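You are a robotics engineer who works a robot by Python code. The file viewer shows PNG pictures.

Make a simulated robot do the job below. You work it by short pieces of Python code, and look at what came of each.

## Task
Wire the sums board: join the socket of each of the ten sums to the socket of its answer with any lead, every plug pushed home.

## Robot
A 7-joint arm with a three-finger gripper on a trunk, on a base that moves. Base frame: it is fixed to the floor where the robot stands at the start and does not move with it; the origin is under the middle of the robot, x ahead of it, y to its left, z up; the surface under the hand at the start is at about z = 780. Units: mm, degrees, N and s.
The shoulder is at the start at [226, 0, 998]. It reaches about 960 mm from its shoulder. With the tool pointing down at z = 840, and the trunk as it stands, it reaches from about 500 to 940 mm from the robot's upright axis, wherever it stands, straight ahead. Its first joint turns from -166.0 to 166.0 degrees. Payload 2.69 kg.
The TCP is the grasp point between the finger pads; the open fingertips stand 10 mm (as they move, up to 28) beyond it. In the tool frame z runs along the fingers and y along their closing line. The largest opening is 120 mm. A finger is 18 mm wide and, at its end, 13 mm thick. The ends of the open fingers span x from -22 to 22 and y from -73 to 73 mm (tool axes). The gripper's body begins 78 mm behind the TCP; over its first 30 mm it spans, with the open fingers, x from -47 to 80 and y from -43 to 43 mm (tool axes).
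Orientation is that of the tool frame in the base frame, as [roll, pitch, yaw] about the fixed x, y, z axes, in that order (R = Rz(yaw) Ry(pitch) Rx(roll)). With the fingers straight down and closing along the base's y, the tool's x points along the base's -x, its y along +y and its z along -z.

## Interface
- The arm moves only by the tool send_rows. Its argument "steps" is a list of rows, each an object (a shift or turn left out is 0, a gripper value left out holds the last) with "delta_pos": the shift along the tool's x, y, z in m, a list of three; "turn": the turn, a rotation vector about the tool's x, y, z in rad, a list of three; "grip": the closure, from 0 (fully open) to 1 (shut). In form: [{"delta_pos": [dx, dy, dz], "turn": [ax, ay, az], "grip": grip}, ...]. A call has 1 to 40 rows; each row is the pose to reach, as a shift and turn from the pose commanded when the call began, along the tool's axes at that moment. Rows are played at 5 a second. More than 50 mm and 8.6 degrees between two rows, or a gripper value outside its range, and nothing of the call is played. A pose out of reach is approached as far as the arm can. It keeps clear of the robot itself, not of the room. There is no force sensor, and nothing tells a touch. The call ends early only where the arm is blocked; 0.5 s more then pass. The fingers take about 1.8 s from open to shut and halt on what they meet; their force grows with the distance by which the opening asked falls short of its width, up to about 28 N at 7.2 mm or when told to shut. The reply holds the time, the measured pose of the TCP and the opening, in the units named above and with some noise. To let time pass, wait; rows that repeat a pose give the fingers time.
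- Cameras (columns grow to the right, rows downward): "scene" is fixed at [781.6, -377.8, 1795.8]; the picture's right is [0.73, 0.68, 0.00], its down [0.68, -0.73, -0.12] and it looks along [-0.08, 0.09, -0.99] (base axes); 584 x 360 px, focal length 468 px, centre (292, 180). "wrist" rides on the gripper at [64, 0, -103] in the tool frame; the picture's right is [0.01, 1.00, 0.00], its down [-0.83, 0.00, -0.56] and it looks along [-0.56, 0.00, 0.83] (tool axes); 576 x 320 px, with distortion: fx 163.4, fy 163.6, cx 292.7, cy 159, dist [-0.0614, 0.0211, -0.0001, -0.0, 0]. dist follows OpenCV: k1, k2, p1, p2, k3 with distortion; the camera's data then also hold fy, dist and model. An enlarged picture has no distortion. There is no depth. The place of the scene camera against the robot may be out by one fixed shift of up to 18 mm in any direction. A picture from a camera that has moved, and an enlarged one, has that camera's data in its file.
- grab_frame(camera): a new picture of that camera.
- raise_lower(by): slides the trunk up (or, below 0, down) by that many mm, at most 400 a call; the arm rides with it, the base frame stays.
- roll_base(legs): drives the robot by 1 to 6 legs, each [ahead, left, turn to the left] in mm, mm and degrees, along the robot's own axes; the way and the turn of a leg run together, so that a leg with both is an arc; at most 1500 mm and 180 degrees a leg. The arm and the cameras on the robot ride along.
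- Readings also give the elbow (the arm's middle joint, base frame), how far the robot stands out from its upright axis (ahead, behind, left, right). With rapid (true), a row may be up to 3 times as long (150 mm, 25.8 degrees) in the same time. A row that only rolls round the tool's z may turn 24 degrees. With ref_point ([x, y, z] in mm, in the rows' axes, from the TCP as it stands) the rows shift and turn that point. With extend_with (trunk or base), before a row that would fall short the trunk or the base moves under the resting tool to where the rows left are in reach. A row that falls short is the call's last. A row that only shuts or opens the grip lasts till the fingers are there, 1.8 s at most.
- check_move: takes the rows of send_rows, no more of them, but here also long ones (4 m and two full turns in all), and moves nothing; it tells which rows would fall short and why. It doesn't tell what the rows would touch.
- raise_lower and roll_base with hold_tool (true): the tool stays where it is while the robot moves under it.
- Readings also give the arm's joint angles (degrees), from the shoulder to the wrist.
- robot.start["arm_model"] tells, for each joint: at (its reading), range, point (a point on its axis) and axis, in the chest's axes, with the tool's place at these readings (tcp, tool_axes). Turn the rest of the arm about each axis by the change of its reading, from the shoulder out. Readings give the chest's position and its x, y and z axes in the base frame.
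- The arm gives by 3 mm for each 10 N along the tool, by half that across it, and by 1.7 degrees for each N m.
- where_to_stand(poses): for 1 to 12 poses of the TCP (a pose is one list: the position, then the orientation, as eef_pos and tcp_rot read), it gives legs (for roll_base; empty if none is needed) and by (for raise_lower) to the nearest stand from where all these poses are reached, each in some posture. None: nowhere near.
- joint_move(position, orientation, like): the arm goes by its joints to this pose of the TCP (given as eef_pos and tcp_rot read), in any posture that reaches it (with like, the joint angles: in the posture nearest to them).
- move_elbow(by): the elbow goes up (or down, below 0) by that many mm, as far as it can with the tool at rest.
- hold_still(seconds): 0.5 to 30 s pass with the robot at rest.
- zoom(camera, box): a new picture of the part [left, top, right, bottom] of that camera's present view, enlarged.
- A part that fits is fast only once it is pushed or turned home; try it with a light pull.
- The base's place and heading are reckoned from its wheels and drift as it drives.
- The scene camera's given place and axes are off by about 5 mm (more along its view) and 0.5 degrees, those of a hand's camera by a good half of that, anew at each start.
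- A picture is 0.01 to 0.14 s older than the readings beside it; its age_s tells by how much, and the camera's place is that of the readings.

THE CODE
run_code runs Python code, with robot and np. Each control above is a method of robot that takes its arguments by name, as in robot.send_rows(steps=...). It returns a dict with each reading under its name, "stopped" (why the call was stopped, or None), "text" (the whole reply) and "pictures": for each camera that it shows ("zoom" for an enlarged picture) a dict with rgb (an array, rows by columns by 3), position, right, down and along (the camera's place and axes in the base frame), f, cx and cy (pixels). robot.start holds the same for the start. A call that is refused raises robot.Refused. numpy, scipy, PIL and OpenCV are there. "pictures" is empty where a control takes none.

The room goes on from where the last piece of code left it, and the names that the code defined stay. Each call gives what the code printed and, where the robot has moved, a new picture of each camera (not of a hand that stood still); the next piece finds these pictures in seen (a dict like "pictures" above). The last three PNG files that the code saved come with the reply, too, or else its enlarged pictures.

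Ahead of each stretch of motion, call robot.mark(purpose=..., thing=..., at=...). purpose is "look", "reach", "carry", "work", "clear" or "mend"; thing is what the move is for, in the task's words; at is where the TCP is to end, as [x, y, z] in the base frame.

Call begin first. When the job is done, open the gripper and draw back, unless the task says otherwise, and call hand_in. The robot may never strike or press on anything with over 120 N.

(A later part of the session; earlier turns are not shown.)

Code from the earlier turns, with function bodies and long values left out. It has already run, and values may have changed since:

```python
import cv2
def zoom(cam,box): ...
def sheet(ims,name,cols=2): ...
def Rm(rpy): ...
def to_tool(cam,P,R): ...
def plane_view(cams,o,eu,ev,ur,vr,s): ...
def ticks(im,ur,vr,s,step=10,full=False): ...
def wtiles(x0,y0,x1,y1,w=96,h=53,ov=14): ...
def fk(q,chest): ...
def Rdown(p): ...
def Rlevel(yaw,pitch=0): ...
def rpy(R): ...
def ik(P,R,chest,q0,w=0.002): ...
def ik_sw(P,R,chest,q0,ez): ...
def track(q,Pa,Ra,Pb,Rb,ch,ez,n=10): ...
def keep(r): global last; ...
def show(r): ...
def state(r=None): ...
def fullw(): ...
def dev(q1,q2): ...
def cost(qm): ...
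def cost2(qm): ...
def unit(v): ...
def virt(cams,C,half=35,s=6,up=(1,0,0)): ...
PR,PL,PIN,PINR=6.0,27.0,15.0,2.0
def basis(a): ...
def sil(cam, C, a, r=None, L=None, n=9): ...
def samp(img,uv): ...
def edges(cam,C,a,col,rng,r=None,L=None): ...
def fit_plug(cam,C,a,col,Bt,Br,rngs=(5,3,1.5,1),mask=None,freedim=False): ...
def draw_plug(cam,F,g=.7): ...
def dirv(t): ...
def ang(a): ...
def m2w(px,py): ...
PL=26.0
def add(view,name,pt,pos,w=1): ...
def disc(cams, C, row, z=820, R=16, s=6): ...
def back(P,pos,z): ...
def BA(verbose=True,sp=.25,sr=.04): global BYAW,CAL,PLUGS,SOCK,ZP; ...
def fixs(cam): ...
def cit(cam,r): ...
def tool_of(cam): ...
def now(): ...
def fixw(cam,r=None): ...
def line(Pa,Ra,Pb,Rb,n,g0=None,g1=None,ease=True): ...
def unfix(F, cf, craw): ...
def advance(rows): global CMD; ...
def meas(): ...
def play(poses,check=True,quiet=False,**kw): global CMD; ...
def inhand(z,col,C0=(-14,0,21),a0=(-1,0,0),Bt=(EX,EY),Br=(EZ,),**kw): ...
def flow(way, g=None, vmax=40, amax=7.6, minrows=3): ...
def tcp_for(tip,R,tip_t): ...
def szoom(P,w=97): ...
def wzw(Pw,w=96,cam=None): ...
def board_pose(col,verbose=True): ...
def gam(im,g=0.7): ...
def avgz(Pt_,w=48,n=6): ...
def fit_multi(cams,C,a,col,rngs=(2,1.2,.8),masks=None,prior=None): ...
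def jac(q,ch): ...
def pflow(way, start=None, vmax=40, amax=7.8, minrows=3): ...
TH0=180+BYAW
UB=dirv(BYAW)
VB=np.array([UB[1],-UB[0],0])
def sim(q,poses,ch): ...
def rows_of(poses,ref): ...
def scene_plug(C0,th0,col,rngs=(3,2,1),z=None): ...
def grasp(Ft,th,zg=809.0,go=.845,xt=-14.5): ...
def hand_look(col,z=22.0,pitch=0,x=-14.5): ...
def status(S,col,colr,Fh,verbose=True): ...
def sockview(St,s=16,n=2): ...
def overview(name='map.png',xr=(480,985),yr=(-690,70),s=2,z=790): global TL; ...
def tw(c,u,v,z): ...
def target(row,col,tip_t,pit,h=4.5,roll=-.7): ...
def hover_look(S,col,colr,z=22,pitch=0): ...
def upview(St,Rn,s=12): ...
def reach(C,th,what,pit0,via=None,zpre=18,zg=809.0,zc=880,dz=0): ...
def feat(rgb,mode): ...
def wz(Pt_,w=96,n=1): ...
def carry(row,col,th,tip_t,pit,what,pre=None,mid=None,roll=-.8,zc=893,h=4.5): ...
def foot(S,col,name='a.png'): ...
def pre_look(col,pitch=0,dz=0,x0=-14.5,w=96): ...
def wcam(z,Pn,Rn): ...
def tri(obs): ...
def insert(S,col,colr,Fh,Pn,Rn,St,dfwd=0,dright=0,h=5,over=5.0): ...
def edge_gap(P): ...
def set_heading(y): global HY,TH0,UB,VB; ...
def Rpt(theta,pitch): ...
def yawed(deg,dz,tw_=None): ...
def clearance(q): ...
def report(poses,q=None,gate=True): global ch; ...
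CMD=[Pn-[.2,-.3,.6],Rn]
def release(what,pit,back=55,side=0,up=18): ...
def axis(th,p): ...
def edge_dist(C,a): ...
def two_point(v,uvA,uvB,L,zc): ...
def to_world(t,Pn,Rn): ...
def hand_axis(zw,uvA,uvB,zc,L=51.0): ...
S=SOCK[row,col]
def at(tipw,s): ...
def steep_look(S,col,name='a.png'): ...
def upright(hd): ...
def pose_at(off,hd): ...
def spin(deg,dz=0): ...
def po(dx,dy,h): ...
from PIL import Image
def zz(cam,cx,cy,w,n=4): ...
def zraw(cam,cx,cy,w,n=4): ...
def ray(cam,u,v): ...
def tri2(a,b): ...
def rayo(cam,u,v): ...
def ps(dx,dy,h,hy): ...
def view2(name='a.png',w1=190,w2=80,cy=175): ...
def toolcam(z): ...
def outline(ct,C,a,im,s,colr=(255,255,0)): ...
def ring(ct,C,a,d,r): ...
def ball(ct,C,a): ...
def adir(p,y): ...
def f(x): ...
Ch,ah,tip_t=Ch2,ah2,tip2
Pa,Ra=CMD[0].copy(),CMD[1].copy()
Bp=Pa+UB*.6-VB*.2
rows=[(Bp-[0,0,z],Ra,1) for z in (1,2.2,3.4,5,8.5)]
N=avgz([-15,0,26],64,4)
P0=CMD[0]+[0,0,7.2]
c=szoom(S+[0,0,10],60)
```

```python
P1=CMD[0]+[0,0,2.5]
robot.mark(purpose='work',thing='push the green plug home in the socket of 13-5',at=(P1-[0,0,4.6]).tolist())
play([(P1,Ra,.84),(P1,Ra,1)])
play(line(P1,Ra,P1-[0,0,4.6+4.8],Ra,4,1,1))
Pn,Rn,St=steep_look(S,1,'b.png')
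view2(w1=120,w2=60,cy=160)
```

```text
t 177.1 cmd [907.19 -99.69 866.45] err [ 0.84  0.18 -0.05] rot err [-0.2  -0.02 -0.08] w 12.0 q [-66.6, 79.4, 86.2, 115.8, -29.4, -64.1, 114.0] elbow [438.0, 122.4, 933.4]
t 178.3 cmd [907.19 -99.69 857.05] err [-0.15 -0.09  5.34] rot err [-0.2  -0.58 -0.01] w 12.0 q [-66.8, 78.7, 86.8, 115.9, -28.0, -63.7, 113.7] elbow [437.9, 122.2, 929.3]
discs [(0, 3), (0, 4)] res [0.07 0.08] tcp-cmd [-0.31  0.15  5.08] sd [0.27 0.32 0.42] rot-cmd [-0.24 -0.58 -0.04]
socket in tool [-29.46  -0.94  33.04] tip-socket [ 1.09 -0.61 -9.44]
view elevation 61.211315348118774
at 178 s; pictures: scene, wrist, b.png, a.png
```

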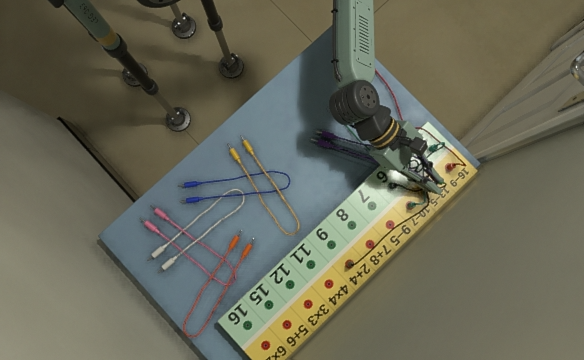

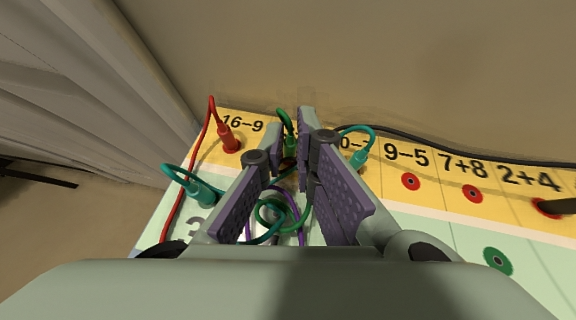

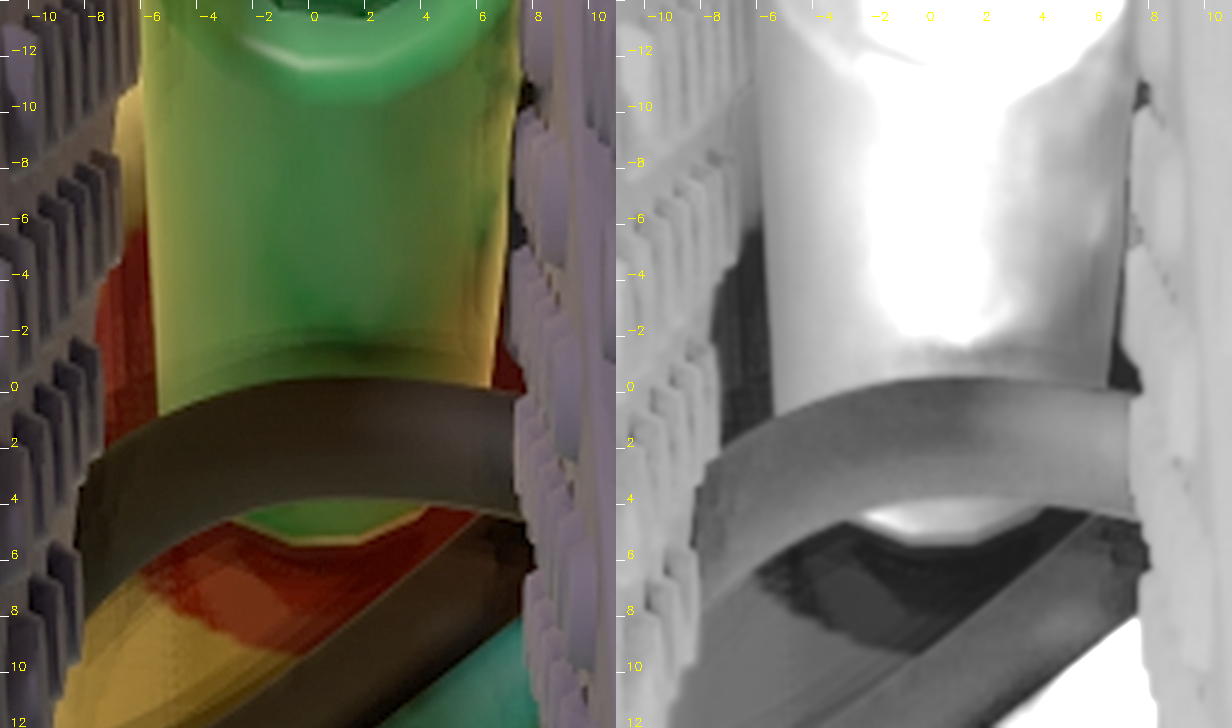

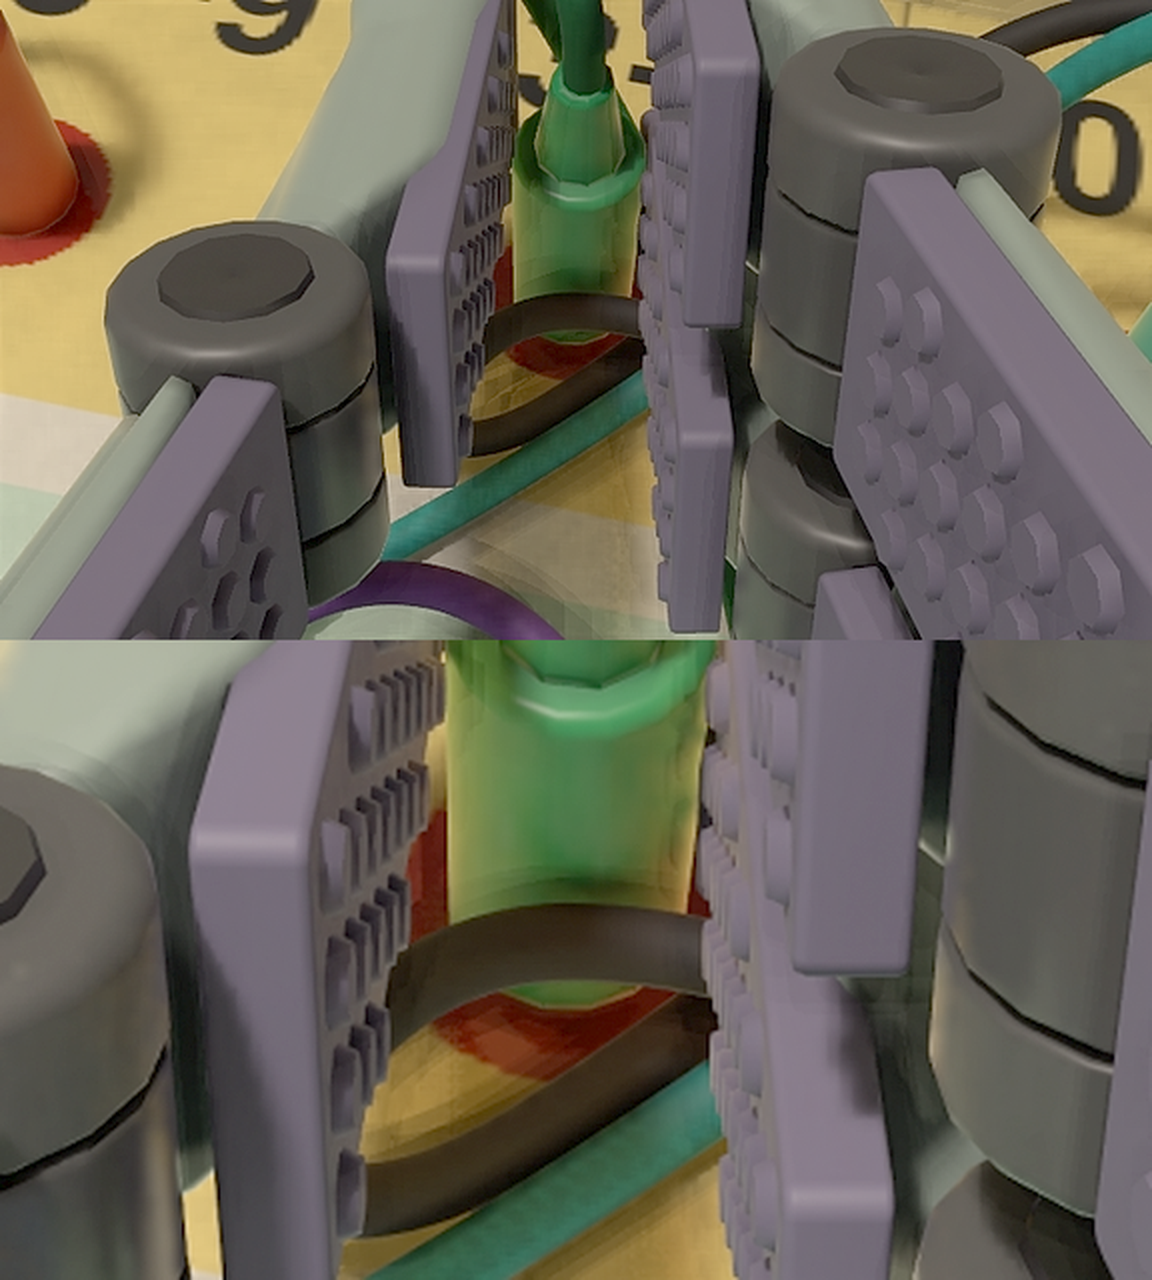

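```python
def footz(Sx,Pn,Rn,n=8):
    St=Rn.T@(Sx-Pn); c=avgz(St,48,n); d=Rn@unit(St-c['position']); u=unit([d[0],d[1],0]); v_=np.array([u[1],-u[0],0])
    v=plane_view([c],St,Rn.T@v_,-(Rn.T@u),(-10,10),(-2,11),30).astype(float)
    g=v[...,1]; roi=g[9*30:11*30,7*30:13*30]; lo,hi=np.percentile(roi,[1,99]); dd=(hi-lo)*.4; e=np.clip((cv2.GaussianBlur(g,(0,0),1.5)-lo+dd)/(hi-lo+2*dd),0,1)*255
    print('el',np.degrees(np.arcsin(-d[2])).round(1))
    return np.vstack([ticks(gam(v,.5),(-10,10),(-2,11),30,1),ticks(np.stack([e,e,e],-1).astype(np.uint8),(-10,10),(-2,11),30,1)])
Image.fromarray(np.hstack([footz(S,Pn,Rn),footz(SOCK[0,0],Pn,Rn)])).save('a.png')
```

```text
el 61.2
el 53.1
at 178 s; pictures: a.png
```

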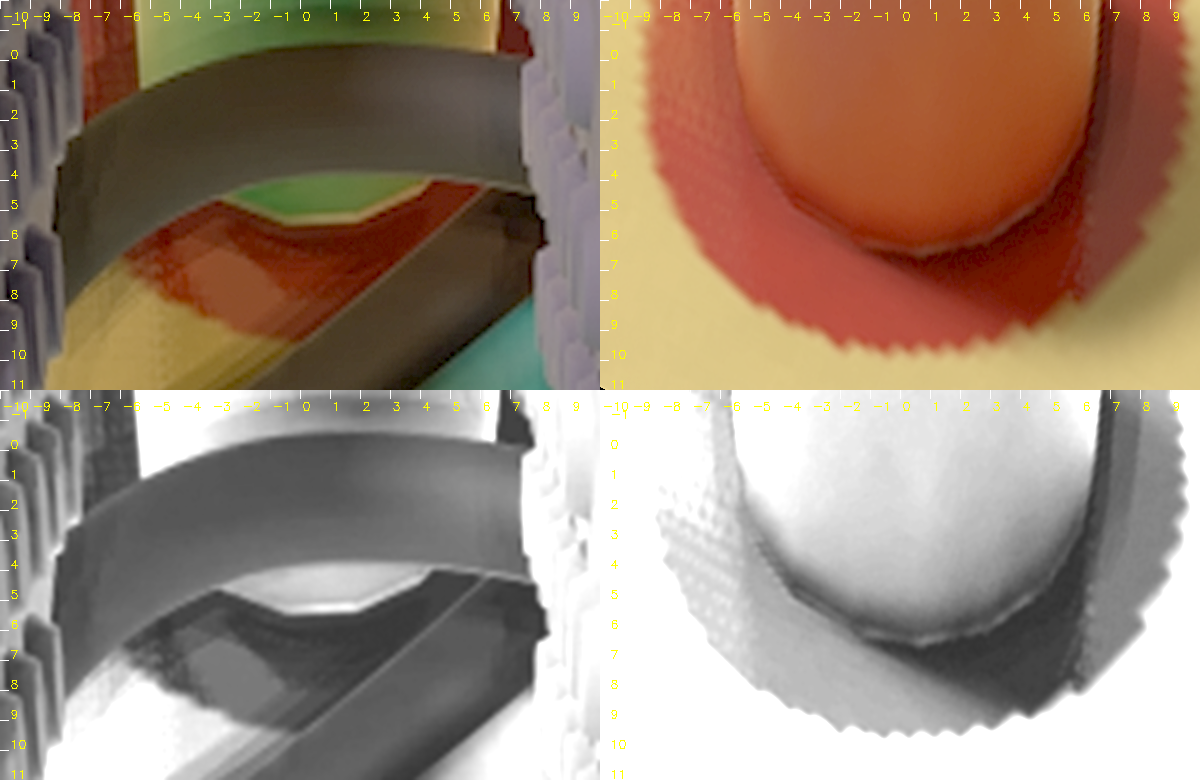

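```python
Pp=CMD[0].copy(); Pp[2]=862.3+1.6
play(line(CMD[0],Ra,Pp,Ra,3,1,1))
Pn,Rn,obs=board_pose(1); print(Pn+Rn@tip_t-S)
Image.fromarray(np.hstack([footz(S,Pn,Rn),footz(SOCK[0,0],Pn,Rn)])).save('a.png')
```

```text
t 179.6 cmd [907.19 -99.69 863.9 ] err [ 0.37  0.1  -1.6 ] rot err [-0.18  0.27  0.02] w 12.0 q [-66.5, 79.3, 86.5, 115.7, -29.3, -64.2, 114.0] elbow [439.8, 120.8, 934.5]
discs [(0, 0), (0, 3), (0, 4), (0, 5)] res [0.01 0.04 0.03 0.02] tcp-cmd [ 0.07  0.51 -0.99] sd [0.16 0.16 0.12] rot-cmd [-0.19  0.27  0.03]
[ 0.71 -0.19 -8.89]
el 62.1
el 53.8
at 180 s; pictures: scene, wrist, a.png
```

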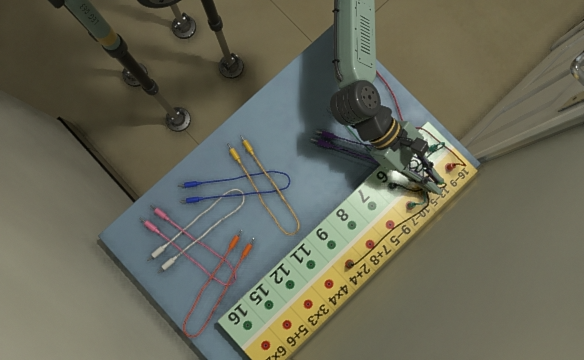

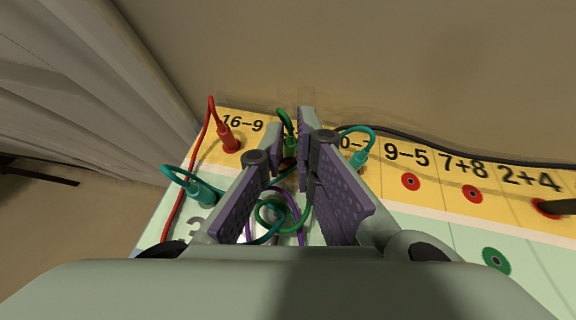

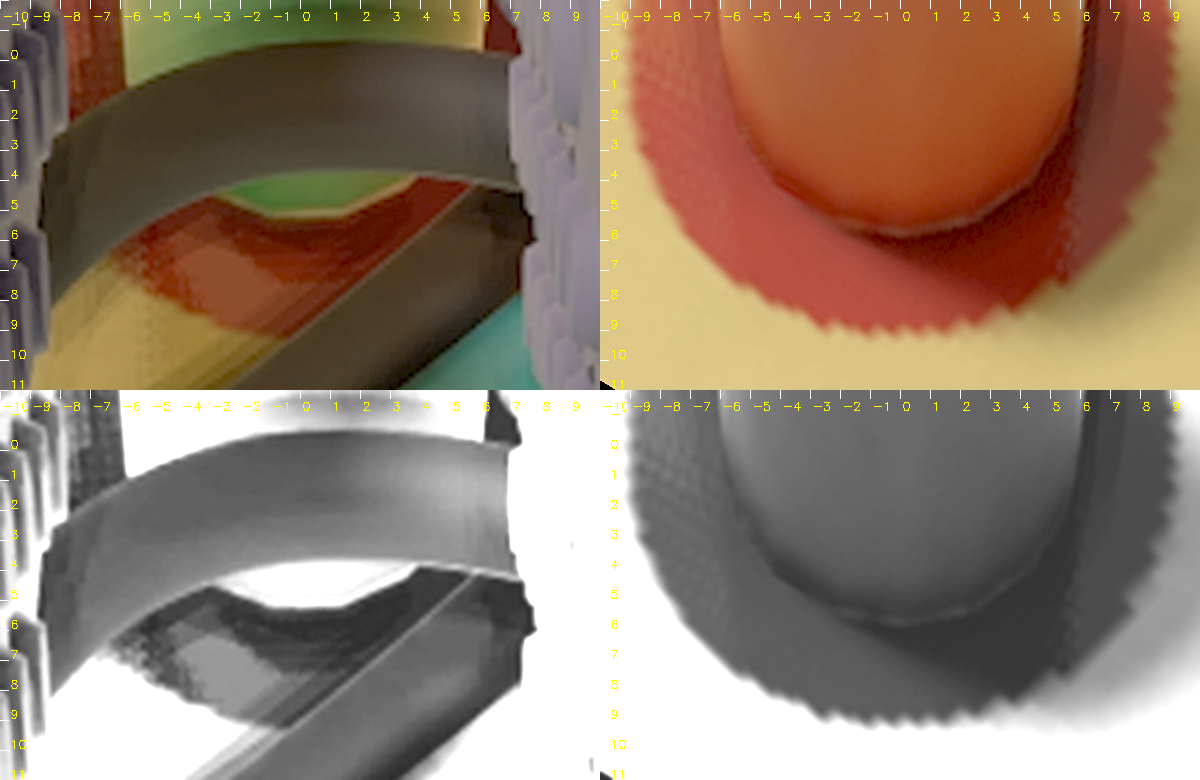

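```python
Pp=CMD[0].copy(); Pp[2]=862.3-8
play(line(CMD[0],Ra,Pp,Ra,4,1,1))
Pn,Rn,obs=board_pose(1); print(Pn+Rn@tip_t-S)
Image.fromarray(np.hstack([footz(S,Pn,Rn),footz(SOCK[0,0],Pn,Rn)])).save('a.png')
```

```text
t 180.8 cmd [907.19 -99.69 854.3 ] err [-0.89  0.19  7.47] rot err [ 0.15 -0.98  0.08] w 12.0 q [-66.8, 78.5, 87.1, 116.1, -27.0, -63.8, 113.4] elbow [435.4, 119.5, 931.3]
discs [(0, 3), (0, 4)] res [0.06 0.07] tcp-cmd [-0.8  -0.16  6.87] sd [0.27 0.31 0.42] rot-cmd [ 0.12 -0.98  0.04]
[  0.95  -0.59 -10.28]
el 60.6
el 52.4
at 181 s; pictures: scene, wrist, a.png
```

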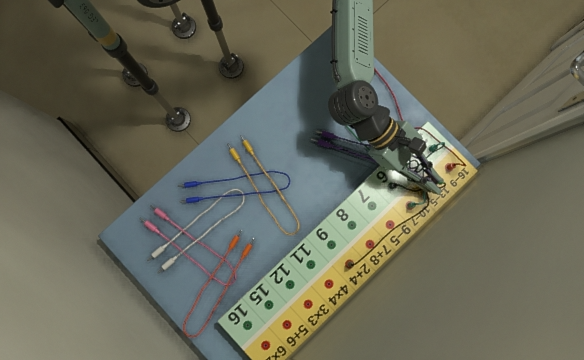

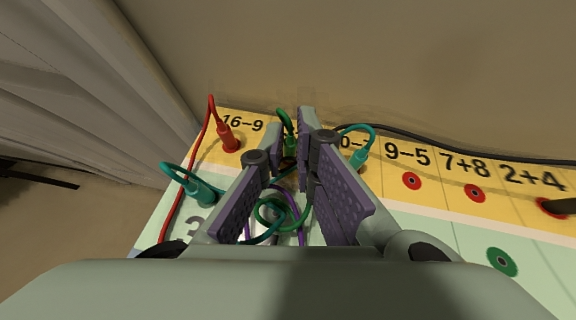

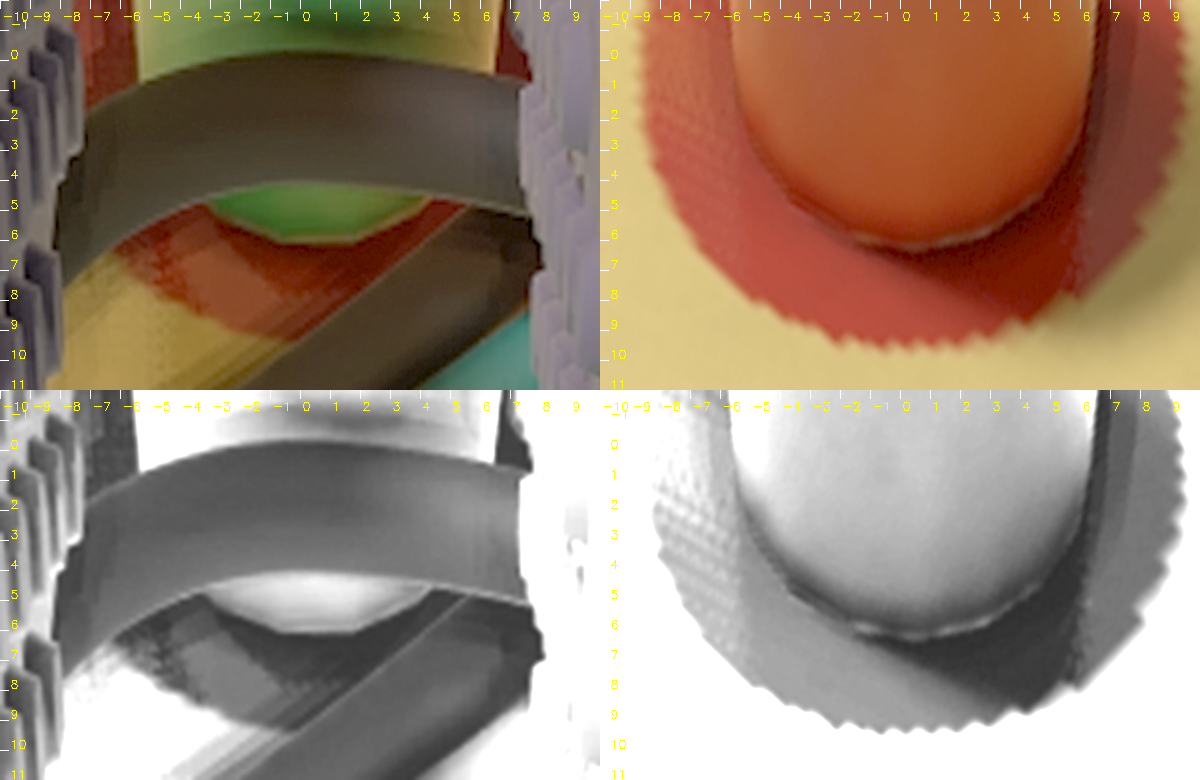

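```python
Pp=CMD[0].copy(); Pp[2]=861.4+1.3
play(line(CMD[0],Ra,Pp,Ra,3,1,1))
Pn,Rn,obs=board_pose(1); print(Pn+Rn@tip_t-S)
Image.fromarray(np.hstack([footz(S,Pn,Rn),footz(SOCK[1,0],Pn,Rn),footz(SOCK[0,5],Pn,Rn)])).save('a.png')
overview()
```

```text
t 181.9 cmd [907.19 -99.69 862.7 ] err [ 0.39  0.31 -1.2 ] rot err [ 0.03  0.19 -0.03] w 12.0 q [-66.5, 79.2, 86.6, 115.8, -28.9, -64.2, 113.8] elbow [437.9, 121.4, 931.4]
discs [(0, 3), (0, 4)] res [0.03 0.03] tcp-cmd [ 0.19  0.22 -0.78] sd [0.25 0.29 0.36] rot-cmd [ 0.02  0.2  -0.02]
[ 0.89 -0.3  -9.85]
el 61.9
el 61.7
el 30.7
at 182 s; pictures: scene, wrist, a.png, map.png
```

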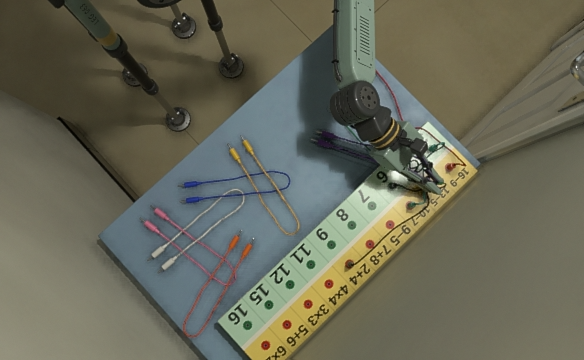

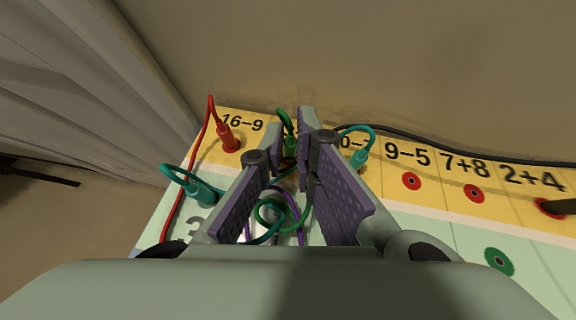

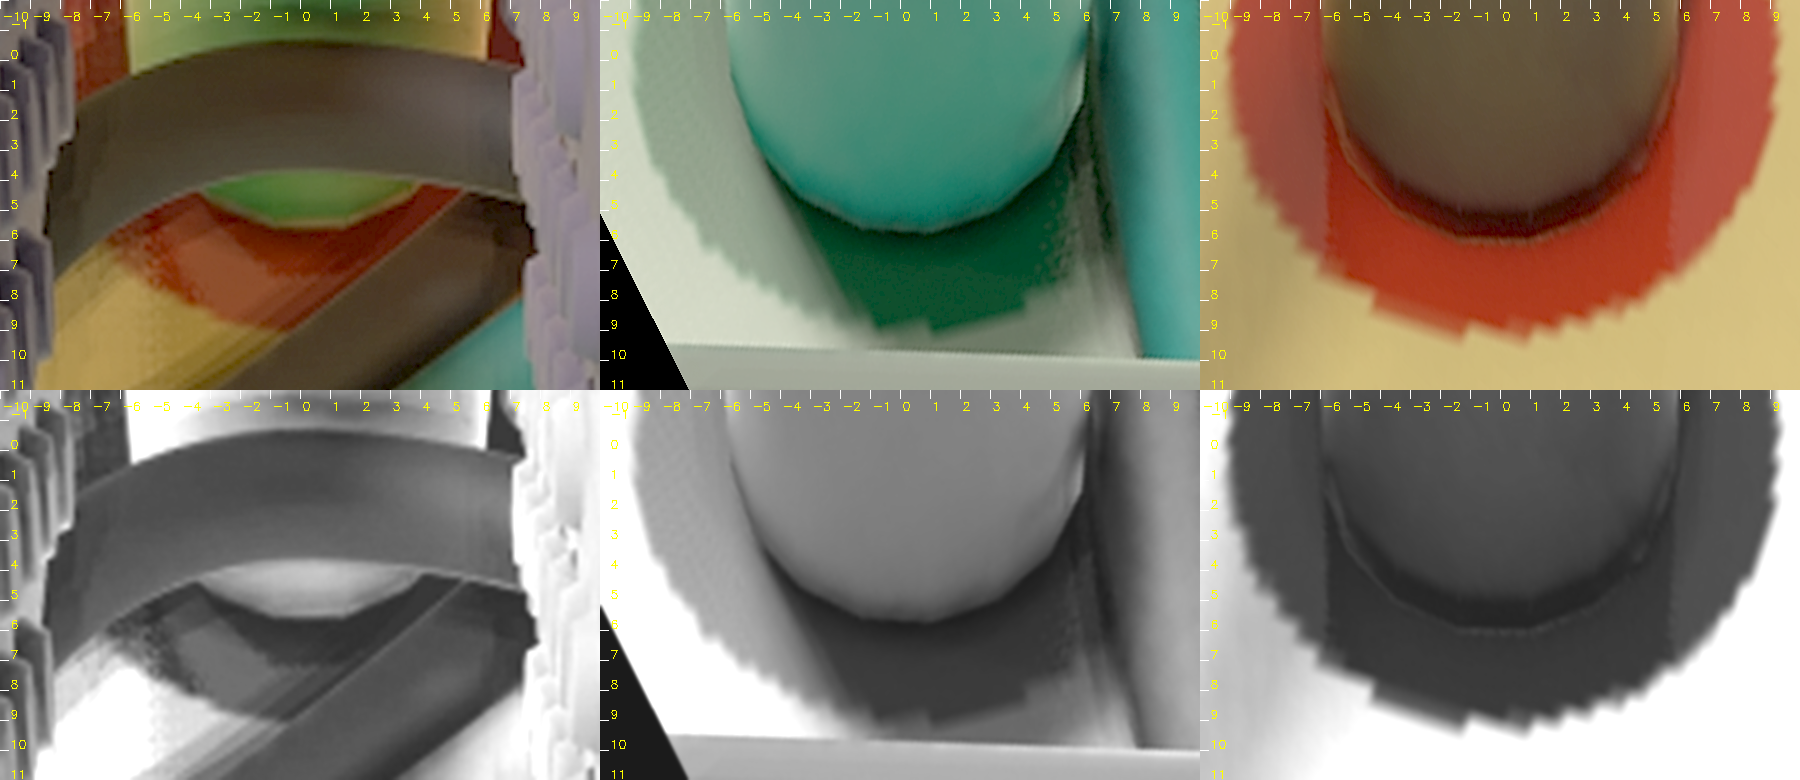

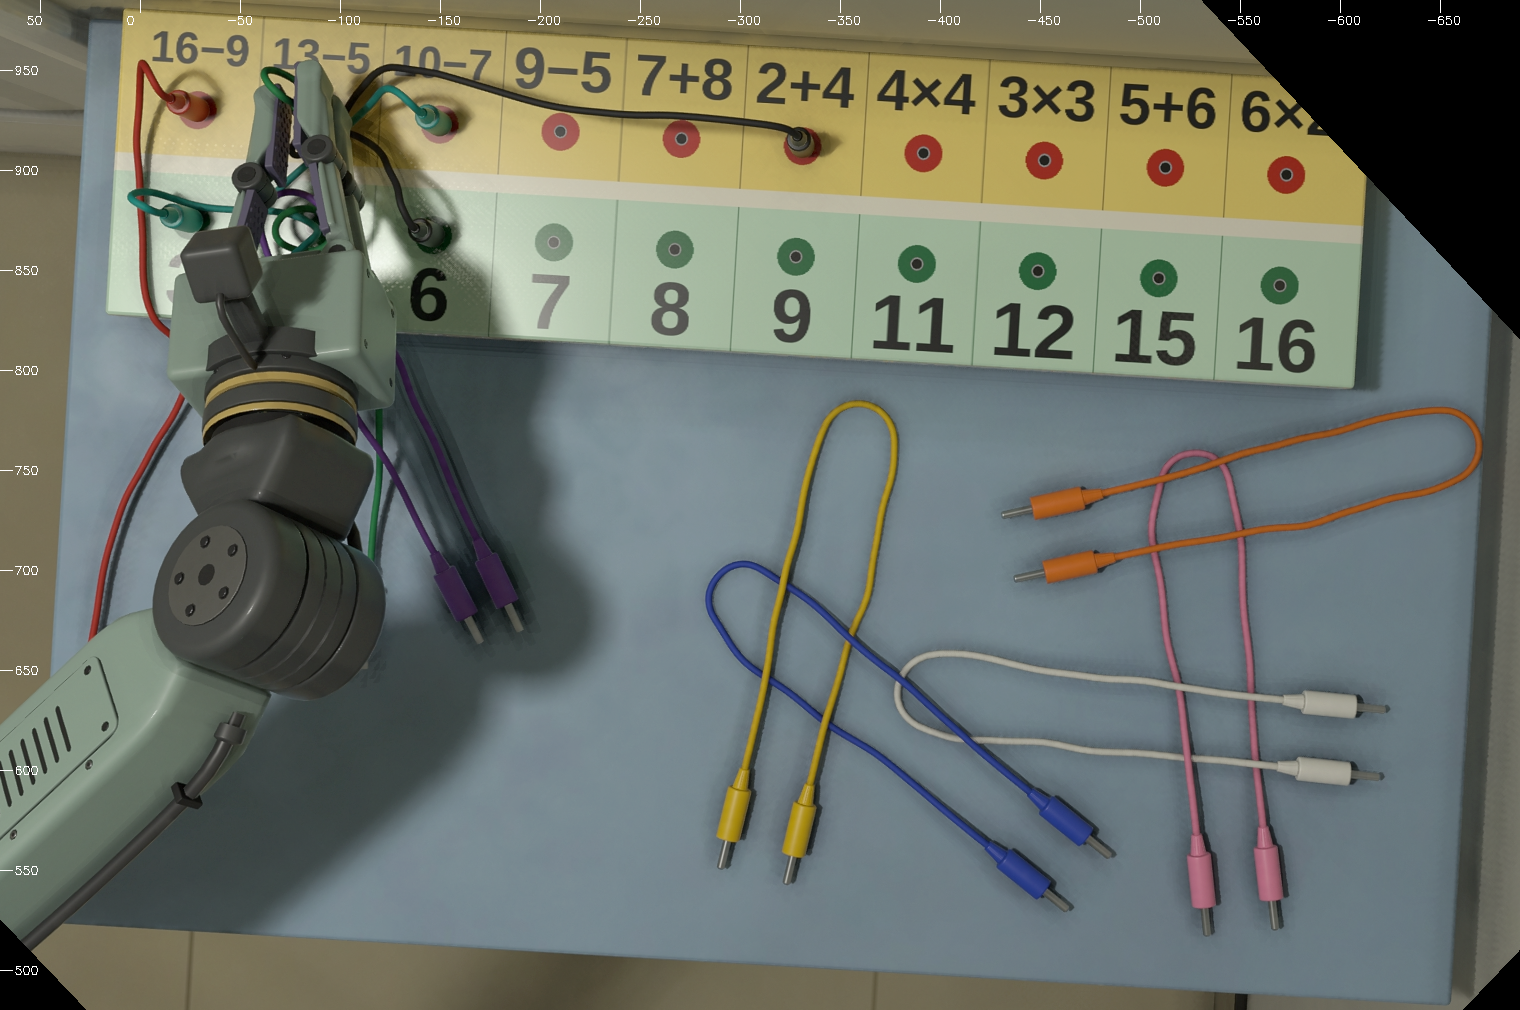

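```python
F,im0=scene_plug((578,-296),168,'yellow'); th=ang(F['a'])%360
Pa,Ra=CMD[0].copy(),CMD[1].copy(); U=UB.copy()
robot.mark(purpose='clear',thing='green plug in 13-5',at=(Pa-U*45+[0,0,34]).tolist())
rows=[(Pa-[0,0,1],Ra,.82)]+flow([(Pa-U*12+[0,0,8],Ra),(Pa-U*45+[0,0,34],Ra)],g=.82,vmax=25)
report(rows); play(rows)
set_heading(0)
C=F['C']; Pa,Ra=CMD[0].copy(),CMD[1].copy(); Pg=np.r_[C[:2],809+18]+Rdown(th)[:,0]*14.5
robot.mark(purpose='reach',thing='left yellow plug',at=(Pg-[0,0,18]).tolist())
mid=(Pa+Pg)/2; mid[2]=905
out=pflow([(mid,TH0+(th-TH0)*.5,64,.82),(Pg+[4,4,26],th,88,.82),(Pg,th,90,.82)],(Pa,Ra,TH0,28.5,.82),amax=8.2); out+=[out[-1]]
report(out); play(out)
Ft,im=pre_look('yellow'); sheet([im0,im],'a.png')
```

```text
scene fit [ 578.04 -296.49  787.71] 166.2 rms 0.29
rows 5 end q [-71.  82.  84. 125. -32. -70. 113.] elbow [417. 134. 948.] elbow z 931.0 948.0 margins [ 93.  42.  60.  22. 132.  45.  58.] min|q6| 64.0 clear 163
t 184.0 cmd [ 862.58 -105.65  896.7 ] err [ 0.45 -0.48 -0.41] rot err [-0.09 -0.47 -0.02] w 21.8 q [-70.5, 81.3, 83.8, 124.8, -31.7, -69.4, 112.4] elbow [416.5, 134.7, 945.3]
rows 13 end q [ -49.   95.   81.  133. -100.  -93.  108.] elbow [ 529.   55. 1034.] elbow z 962.0 1058.0 margins [93. 26. 65. 14. 62. 20. 48.] min|q6| 71.0 clear 203
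t 186.8 cmd [ 592.12 -299.94  827.  ] err [ 0.46 -2.   -1.97] rot err [ 0.14 -0.07  0.07] w 21.8 q [-48.1, 94.2, 80.7, 133.1, -99.4, -94.0, 108.1] elbow [530.3, 53.4, 1031.8]
in tool [-16.65  -0.4   39.29] yaw 0.2 rms 0.18 r,L 5.91 25.56
at 187 s; pictures: scene, wrist, a.png
```

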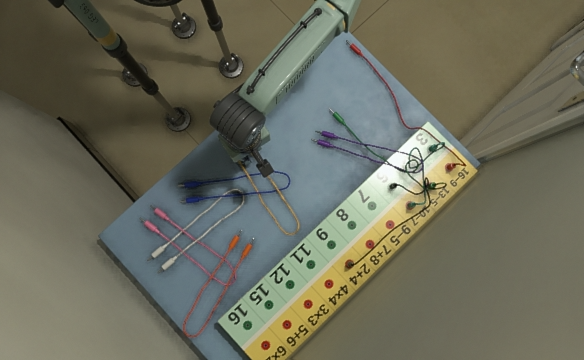

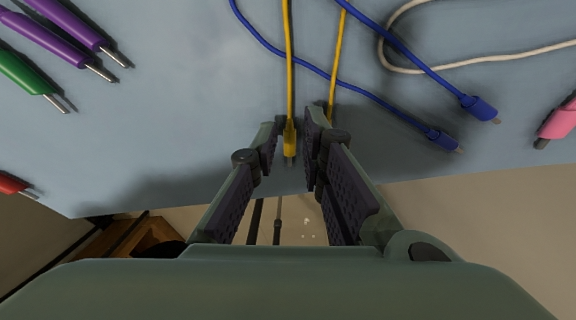

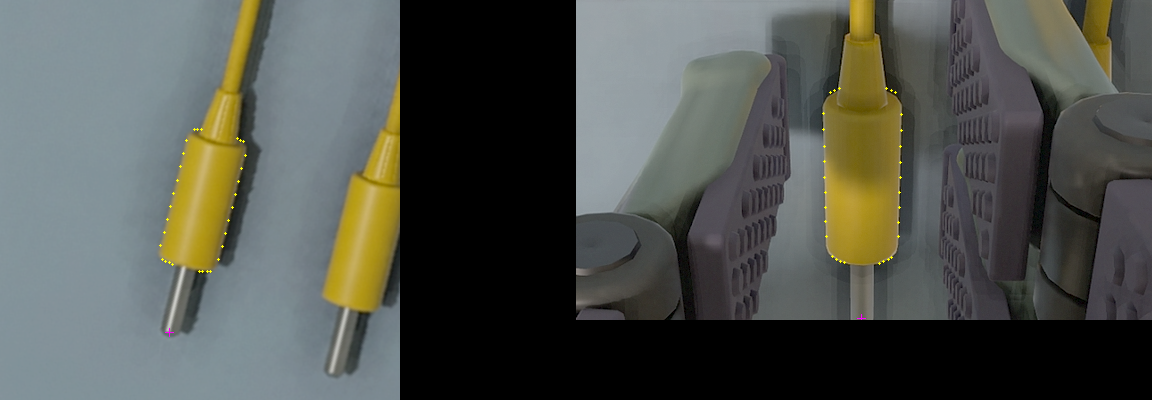

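```python
r=robot.grab_frame(camera='wrist'); print({k:v for k,v in r.items() if k not in('pictures','text')}); print(PR,PL)
print(tool_of(r['pictures']['wrist'])[0]-CMD[0])
Ft,im=pre_look('yellow')
overview(xr=(560,985),yr=(-330,70),s=3)
```

```text
{'stopped': None, 'taken': ''}
6.0 26.0
[ 0.45 -2.35 -1.53]
in tool [-16.67  -0.39  39.29] yaw 0.1 rms 0.18 r,L 5.93 25.51
at 187 s; pictures: map.png
```

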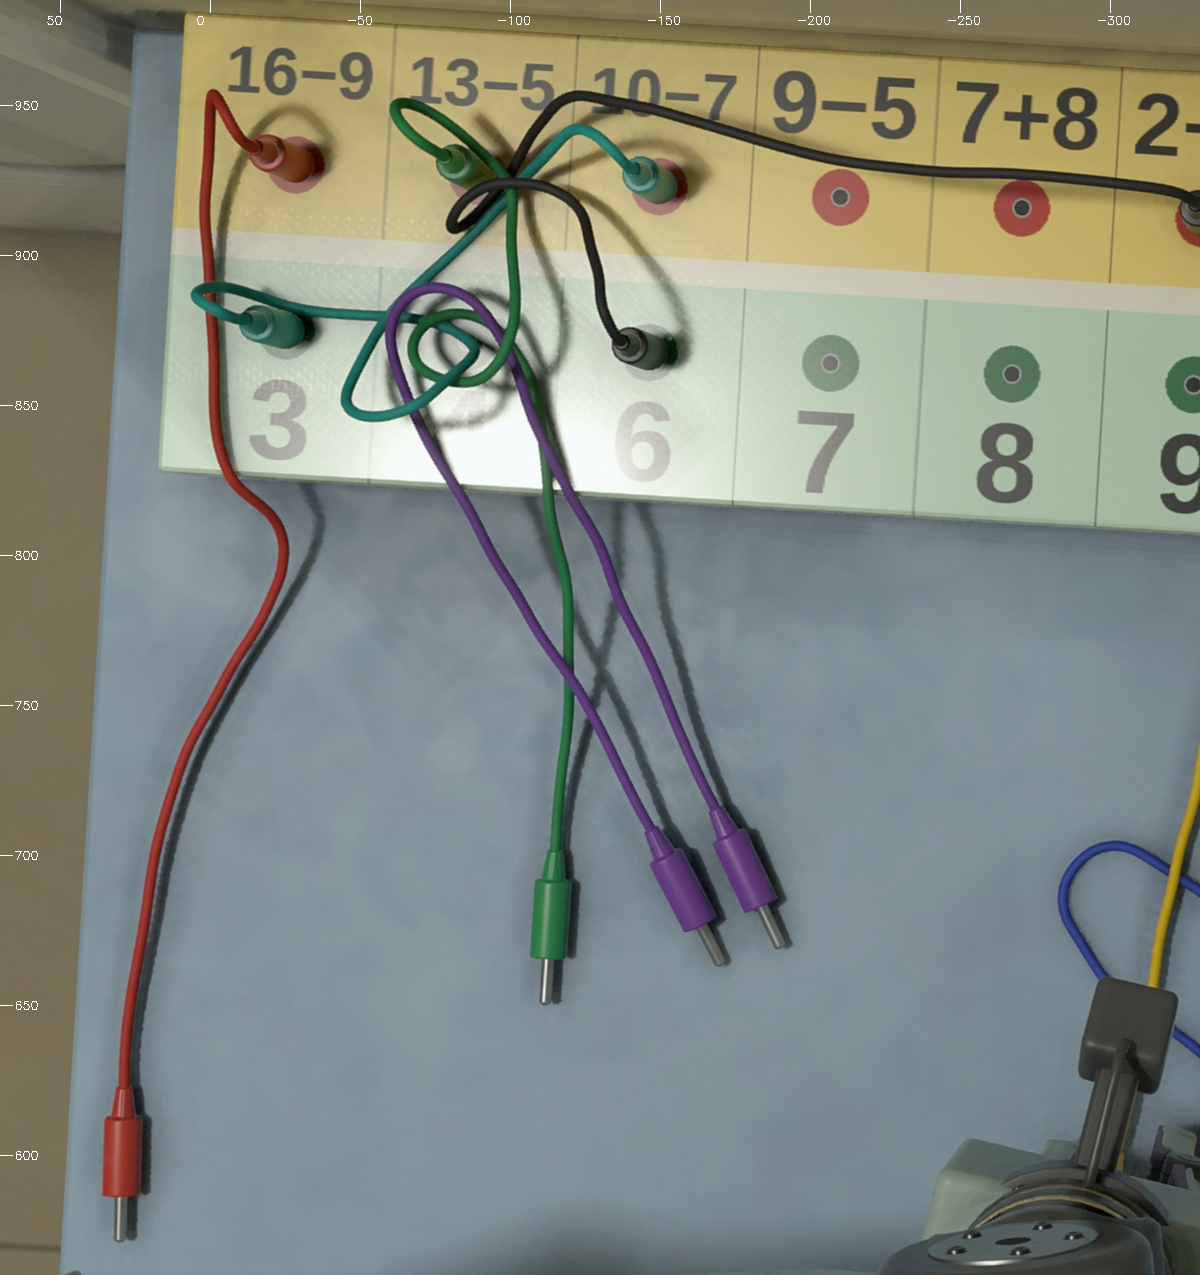

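```python
Ft,im=pre_look('yellow',dz=1.5)
grasp(Ft,th,zg=809.6)
Fh,im2=hand_look('yellow'); sheet([im2],'a.png')
```

```text
in tool [-15.68  -0.36  37.79] yaw 0.2 rms 0.28 r,L 5.87 25.27
t 188.5 cmd [ 591.15 -298.92  809.6 ] err [ 1.14 -2.17  0.18] rot err [-0.   -0.13  0.11] w 12.2 q [-48.4, 92.8, 83.0, 133.8, -96.8, -93.1, 108.0] elbow [529.9, 53.9, 1018.7]
in hand [-15.32   0.39  22.  ] [-1.   -0.01  0.  ] rms 0.33 r,L 5.83 25.32
at 189 s; pictures: scene, wrist, a.png
```

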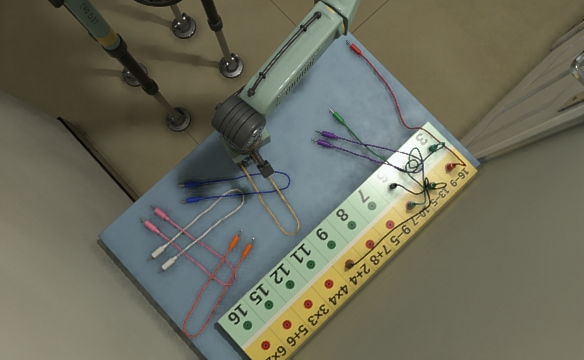

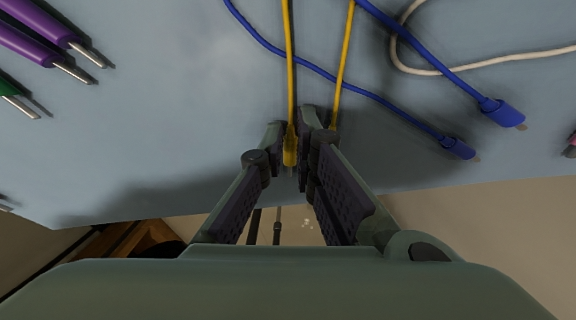

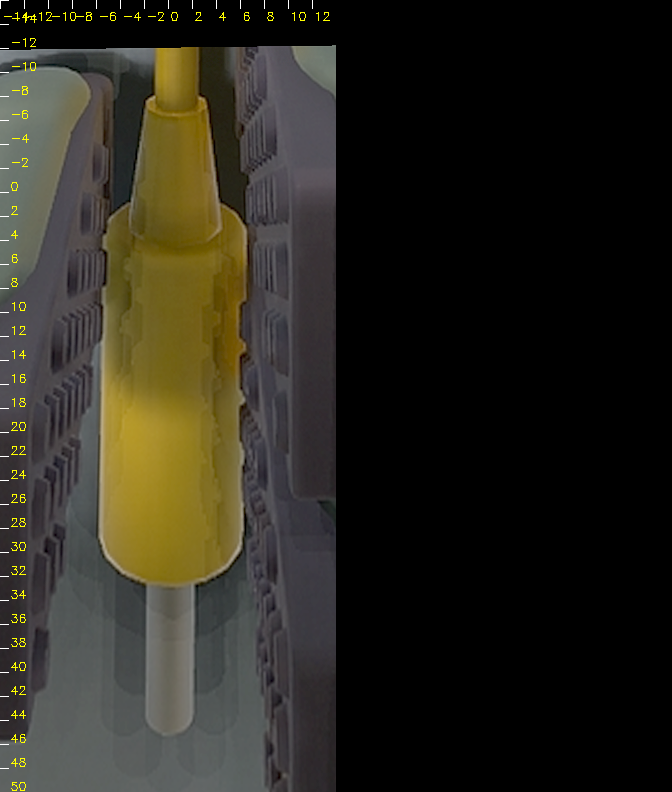

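```python
import time
tip_t=np.array([-43.3,0.1,22.3]); pit=0.; col=7; S=SOCK[0,col]
carry(0,col,th,tip_t,pit,'yellow plug to the socket of 3x3')
time.sleep(.7)
Pn,Rn,St,Fh=hover_look(S,col,'yellow',z=22.3,pitch=0)
```

```text
rows 14 end q [-19.  94. 113. 110.   5. -88.  66.] elbow [ 617. -103. 1012.] elbow z 1012.0 1081.0 margins [116.  21.  34.  14.  64.  20.  64.] min|q6| 84.0 clear 87
t 191.8 cmd [ 878.98 -447.89  868.37] err [ 1.3  -0.29 -0.26] rot err [ 0.03 -0.    0.23] w 12.2 q [-18.8, 94.2, 113.7, 110.1, 5.1, -88.2, 65.7] elbow [615.9, -106.7, 1017.0]
discs [(0, 3), (0, 4), (0, 7), (0, 9), (1, 4), (1, 5), (1, 7), (1, 9)] res [0.04 0.03 0.09 0.06 0.03 0.08 0.04 0.03] tcp-cmd [0.84 1.67 0.4 ] sd [0.1 0.1 0.1] rot-cmd [0.13 0.08 0.21]
socket in tool [-48.19   1.93  21.62]
in hand [-16.03   0.37  22.3 ] [-1.   -0.01  0.  ] rms 0.2 r,L 5.87 25.89
at 192 s; pictures: scene, wrist, a.png
```

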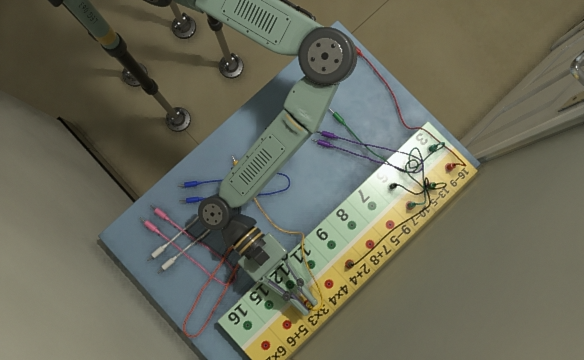

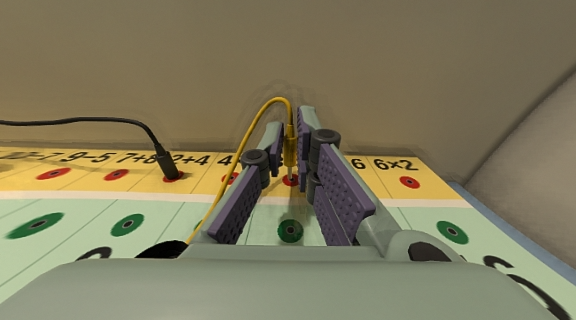

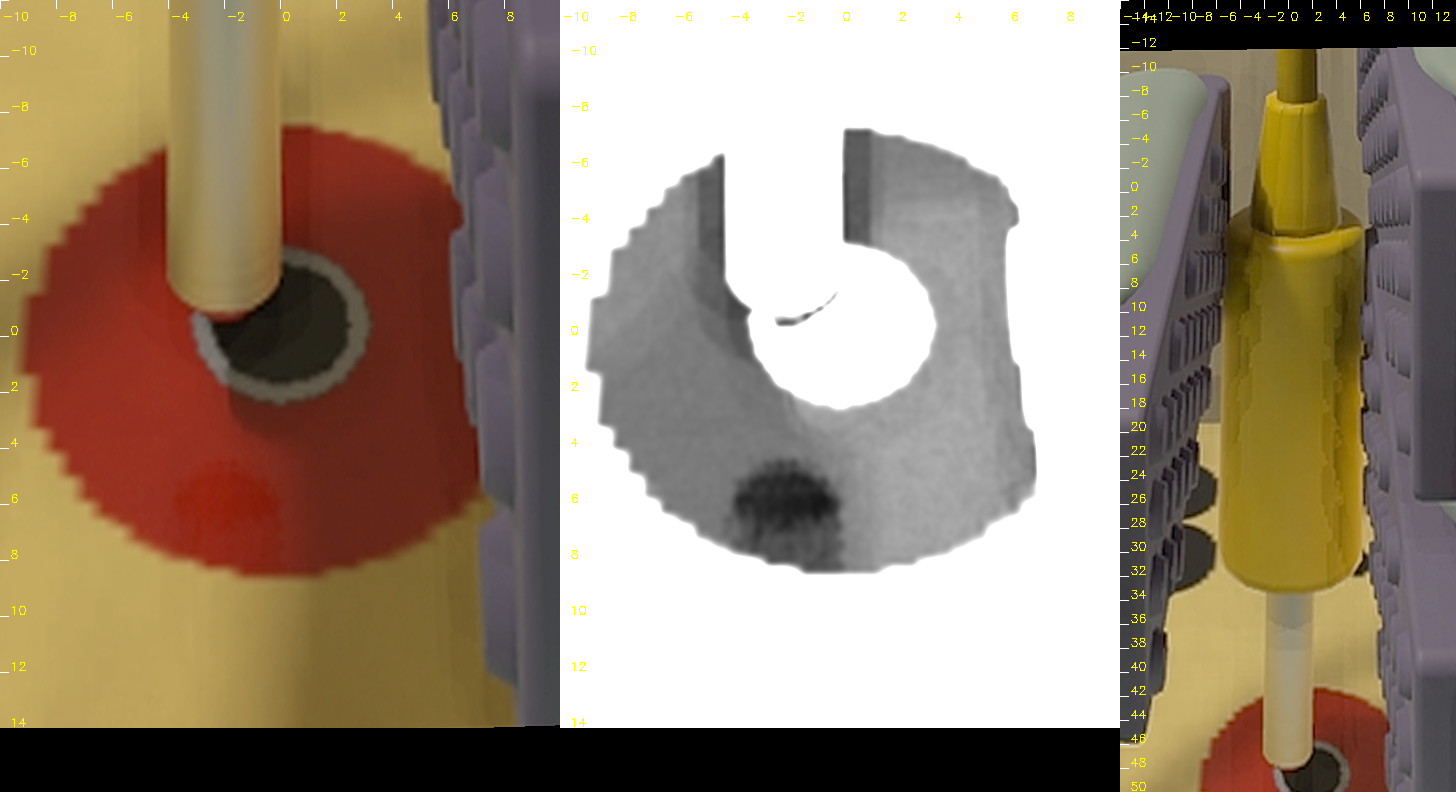

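```python
def footl(Sx,Pn,Rn,n=5):
    St=Rn.T@(Sx-Pn); c=avgz(St,48,n); d=Rn@unit(St-c['position']); u=unit([d[0],d[1],0]); v_=np.array([u[1],-u[0],0])
    v=plane_view([c],St,Rn.T@v_,-(Rn.T@u),(-10,10),(-8,11),24).astype(float)
    return ticks(gam(v,.5),(-10,10),(-8,11),24,1)
def ins2(S,col,colr,Pn,dfwd,dright,h,skew=0,over=6.0,sk_r=0):
    Pa,Ra=CMD[0].copy(),CMD[1].copy(); bias=Pn[2]-Pa[2]; B=Pa+UB*dfwd+VB*dright; B2=B+UB*skew+VB*sk_r
    robot.mark(purpose='work',thing=f'push the {colr} plug home',at=(B2-[0,0,h+15]).tolist())
    e=max(h-1.4,.3); n=1 if np.hypot(dfwd,dright)<.35 else 3
    rows=[(B-[0,0,e*(i+1)/n],Ra,1) for i in range(n)]+[(B-[0,0,h+1],Ra,1),(B-[0,0,h+3.5],Ra,1)]
    rows+=[((B+B2)/2-[0,0,h+4.7],Ra,1),(B2-[0,0,h+6],Ra,1)] if abs(skew)>1 else [(B2-[0,0,h+6],Ra,1)]
    play(rows,quiet=True); time.sleep(.3)
    Pn,Rn,obs=board_pose(col,verbose=False); lag=Pn[2]-CMD[0][2]-bias; ims=[footl(S,Pn,Rn)]; print('entry lag',round(lag,2),'socket in tool',Rn.T@(S-Pn))
    if lag>2.6:
        print('NOT ENTERED?'); sheet(ims,'a.png',3); return False
    play(line(CMD[0],Ra,B2-[0,0,h+15+over],Ra,5,1,1),quiet=True)
    Pn,Rn,obs=board_pose(col,verbose=False); lag=Pn[2]-CMD[0][2]-bias; ims.append(footl(S,Pn,Rn)); print('press lag',round(lag,2),'socket in tool',Rn.T@(S-Pn))
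    if lag>over+1.6:
        print('SHORT?'); sheet(ims,'a.png',3); return False
    Pp=CMD[0].copy(); Pp[2]=Pn[2]-bias+1.4
    play(line(CMD[0],Ra,Pp,Ra,2,1,1),quiet=True)
    Pn,Rn,obs=board_pose(col,verbose=False); ims.append(footl(S,Pn,Rn)); print('pull lag',round(Pn[2]-CMD[0][2]-bias,2),'socket in tool',Rn.T@(S-Pn),'t',last['time_s'],'elbow',last['elbow'])
    sheet(ims,'a.png',3); return True
ins2(S,col,'yellow',Pn,2.3,2.1,3.3,skew=-4.0)
```

```text
entry lag 1.24 socket in tool [-40.23  -0.5   22.09]
press lag 4.6 socket in tool [-28.73  -0.22  22.41]
pull lag -1.08 socket in tool [-28.69  -0.23  22.54] t 196.2 elbow [619.5, -107.9, 1001.5]
at 196 s; pictures: scene, wrist, a.png
```

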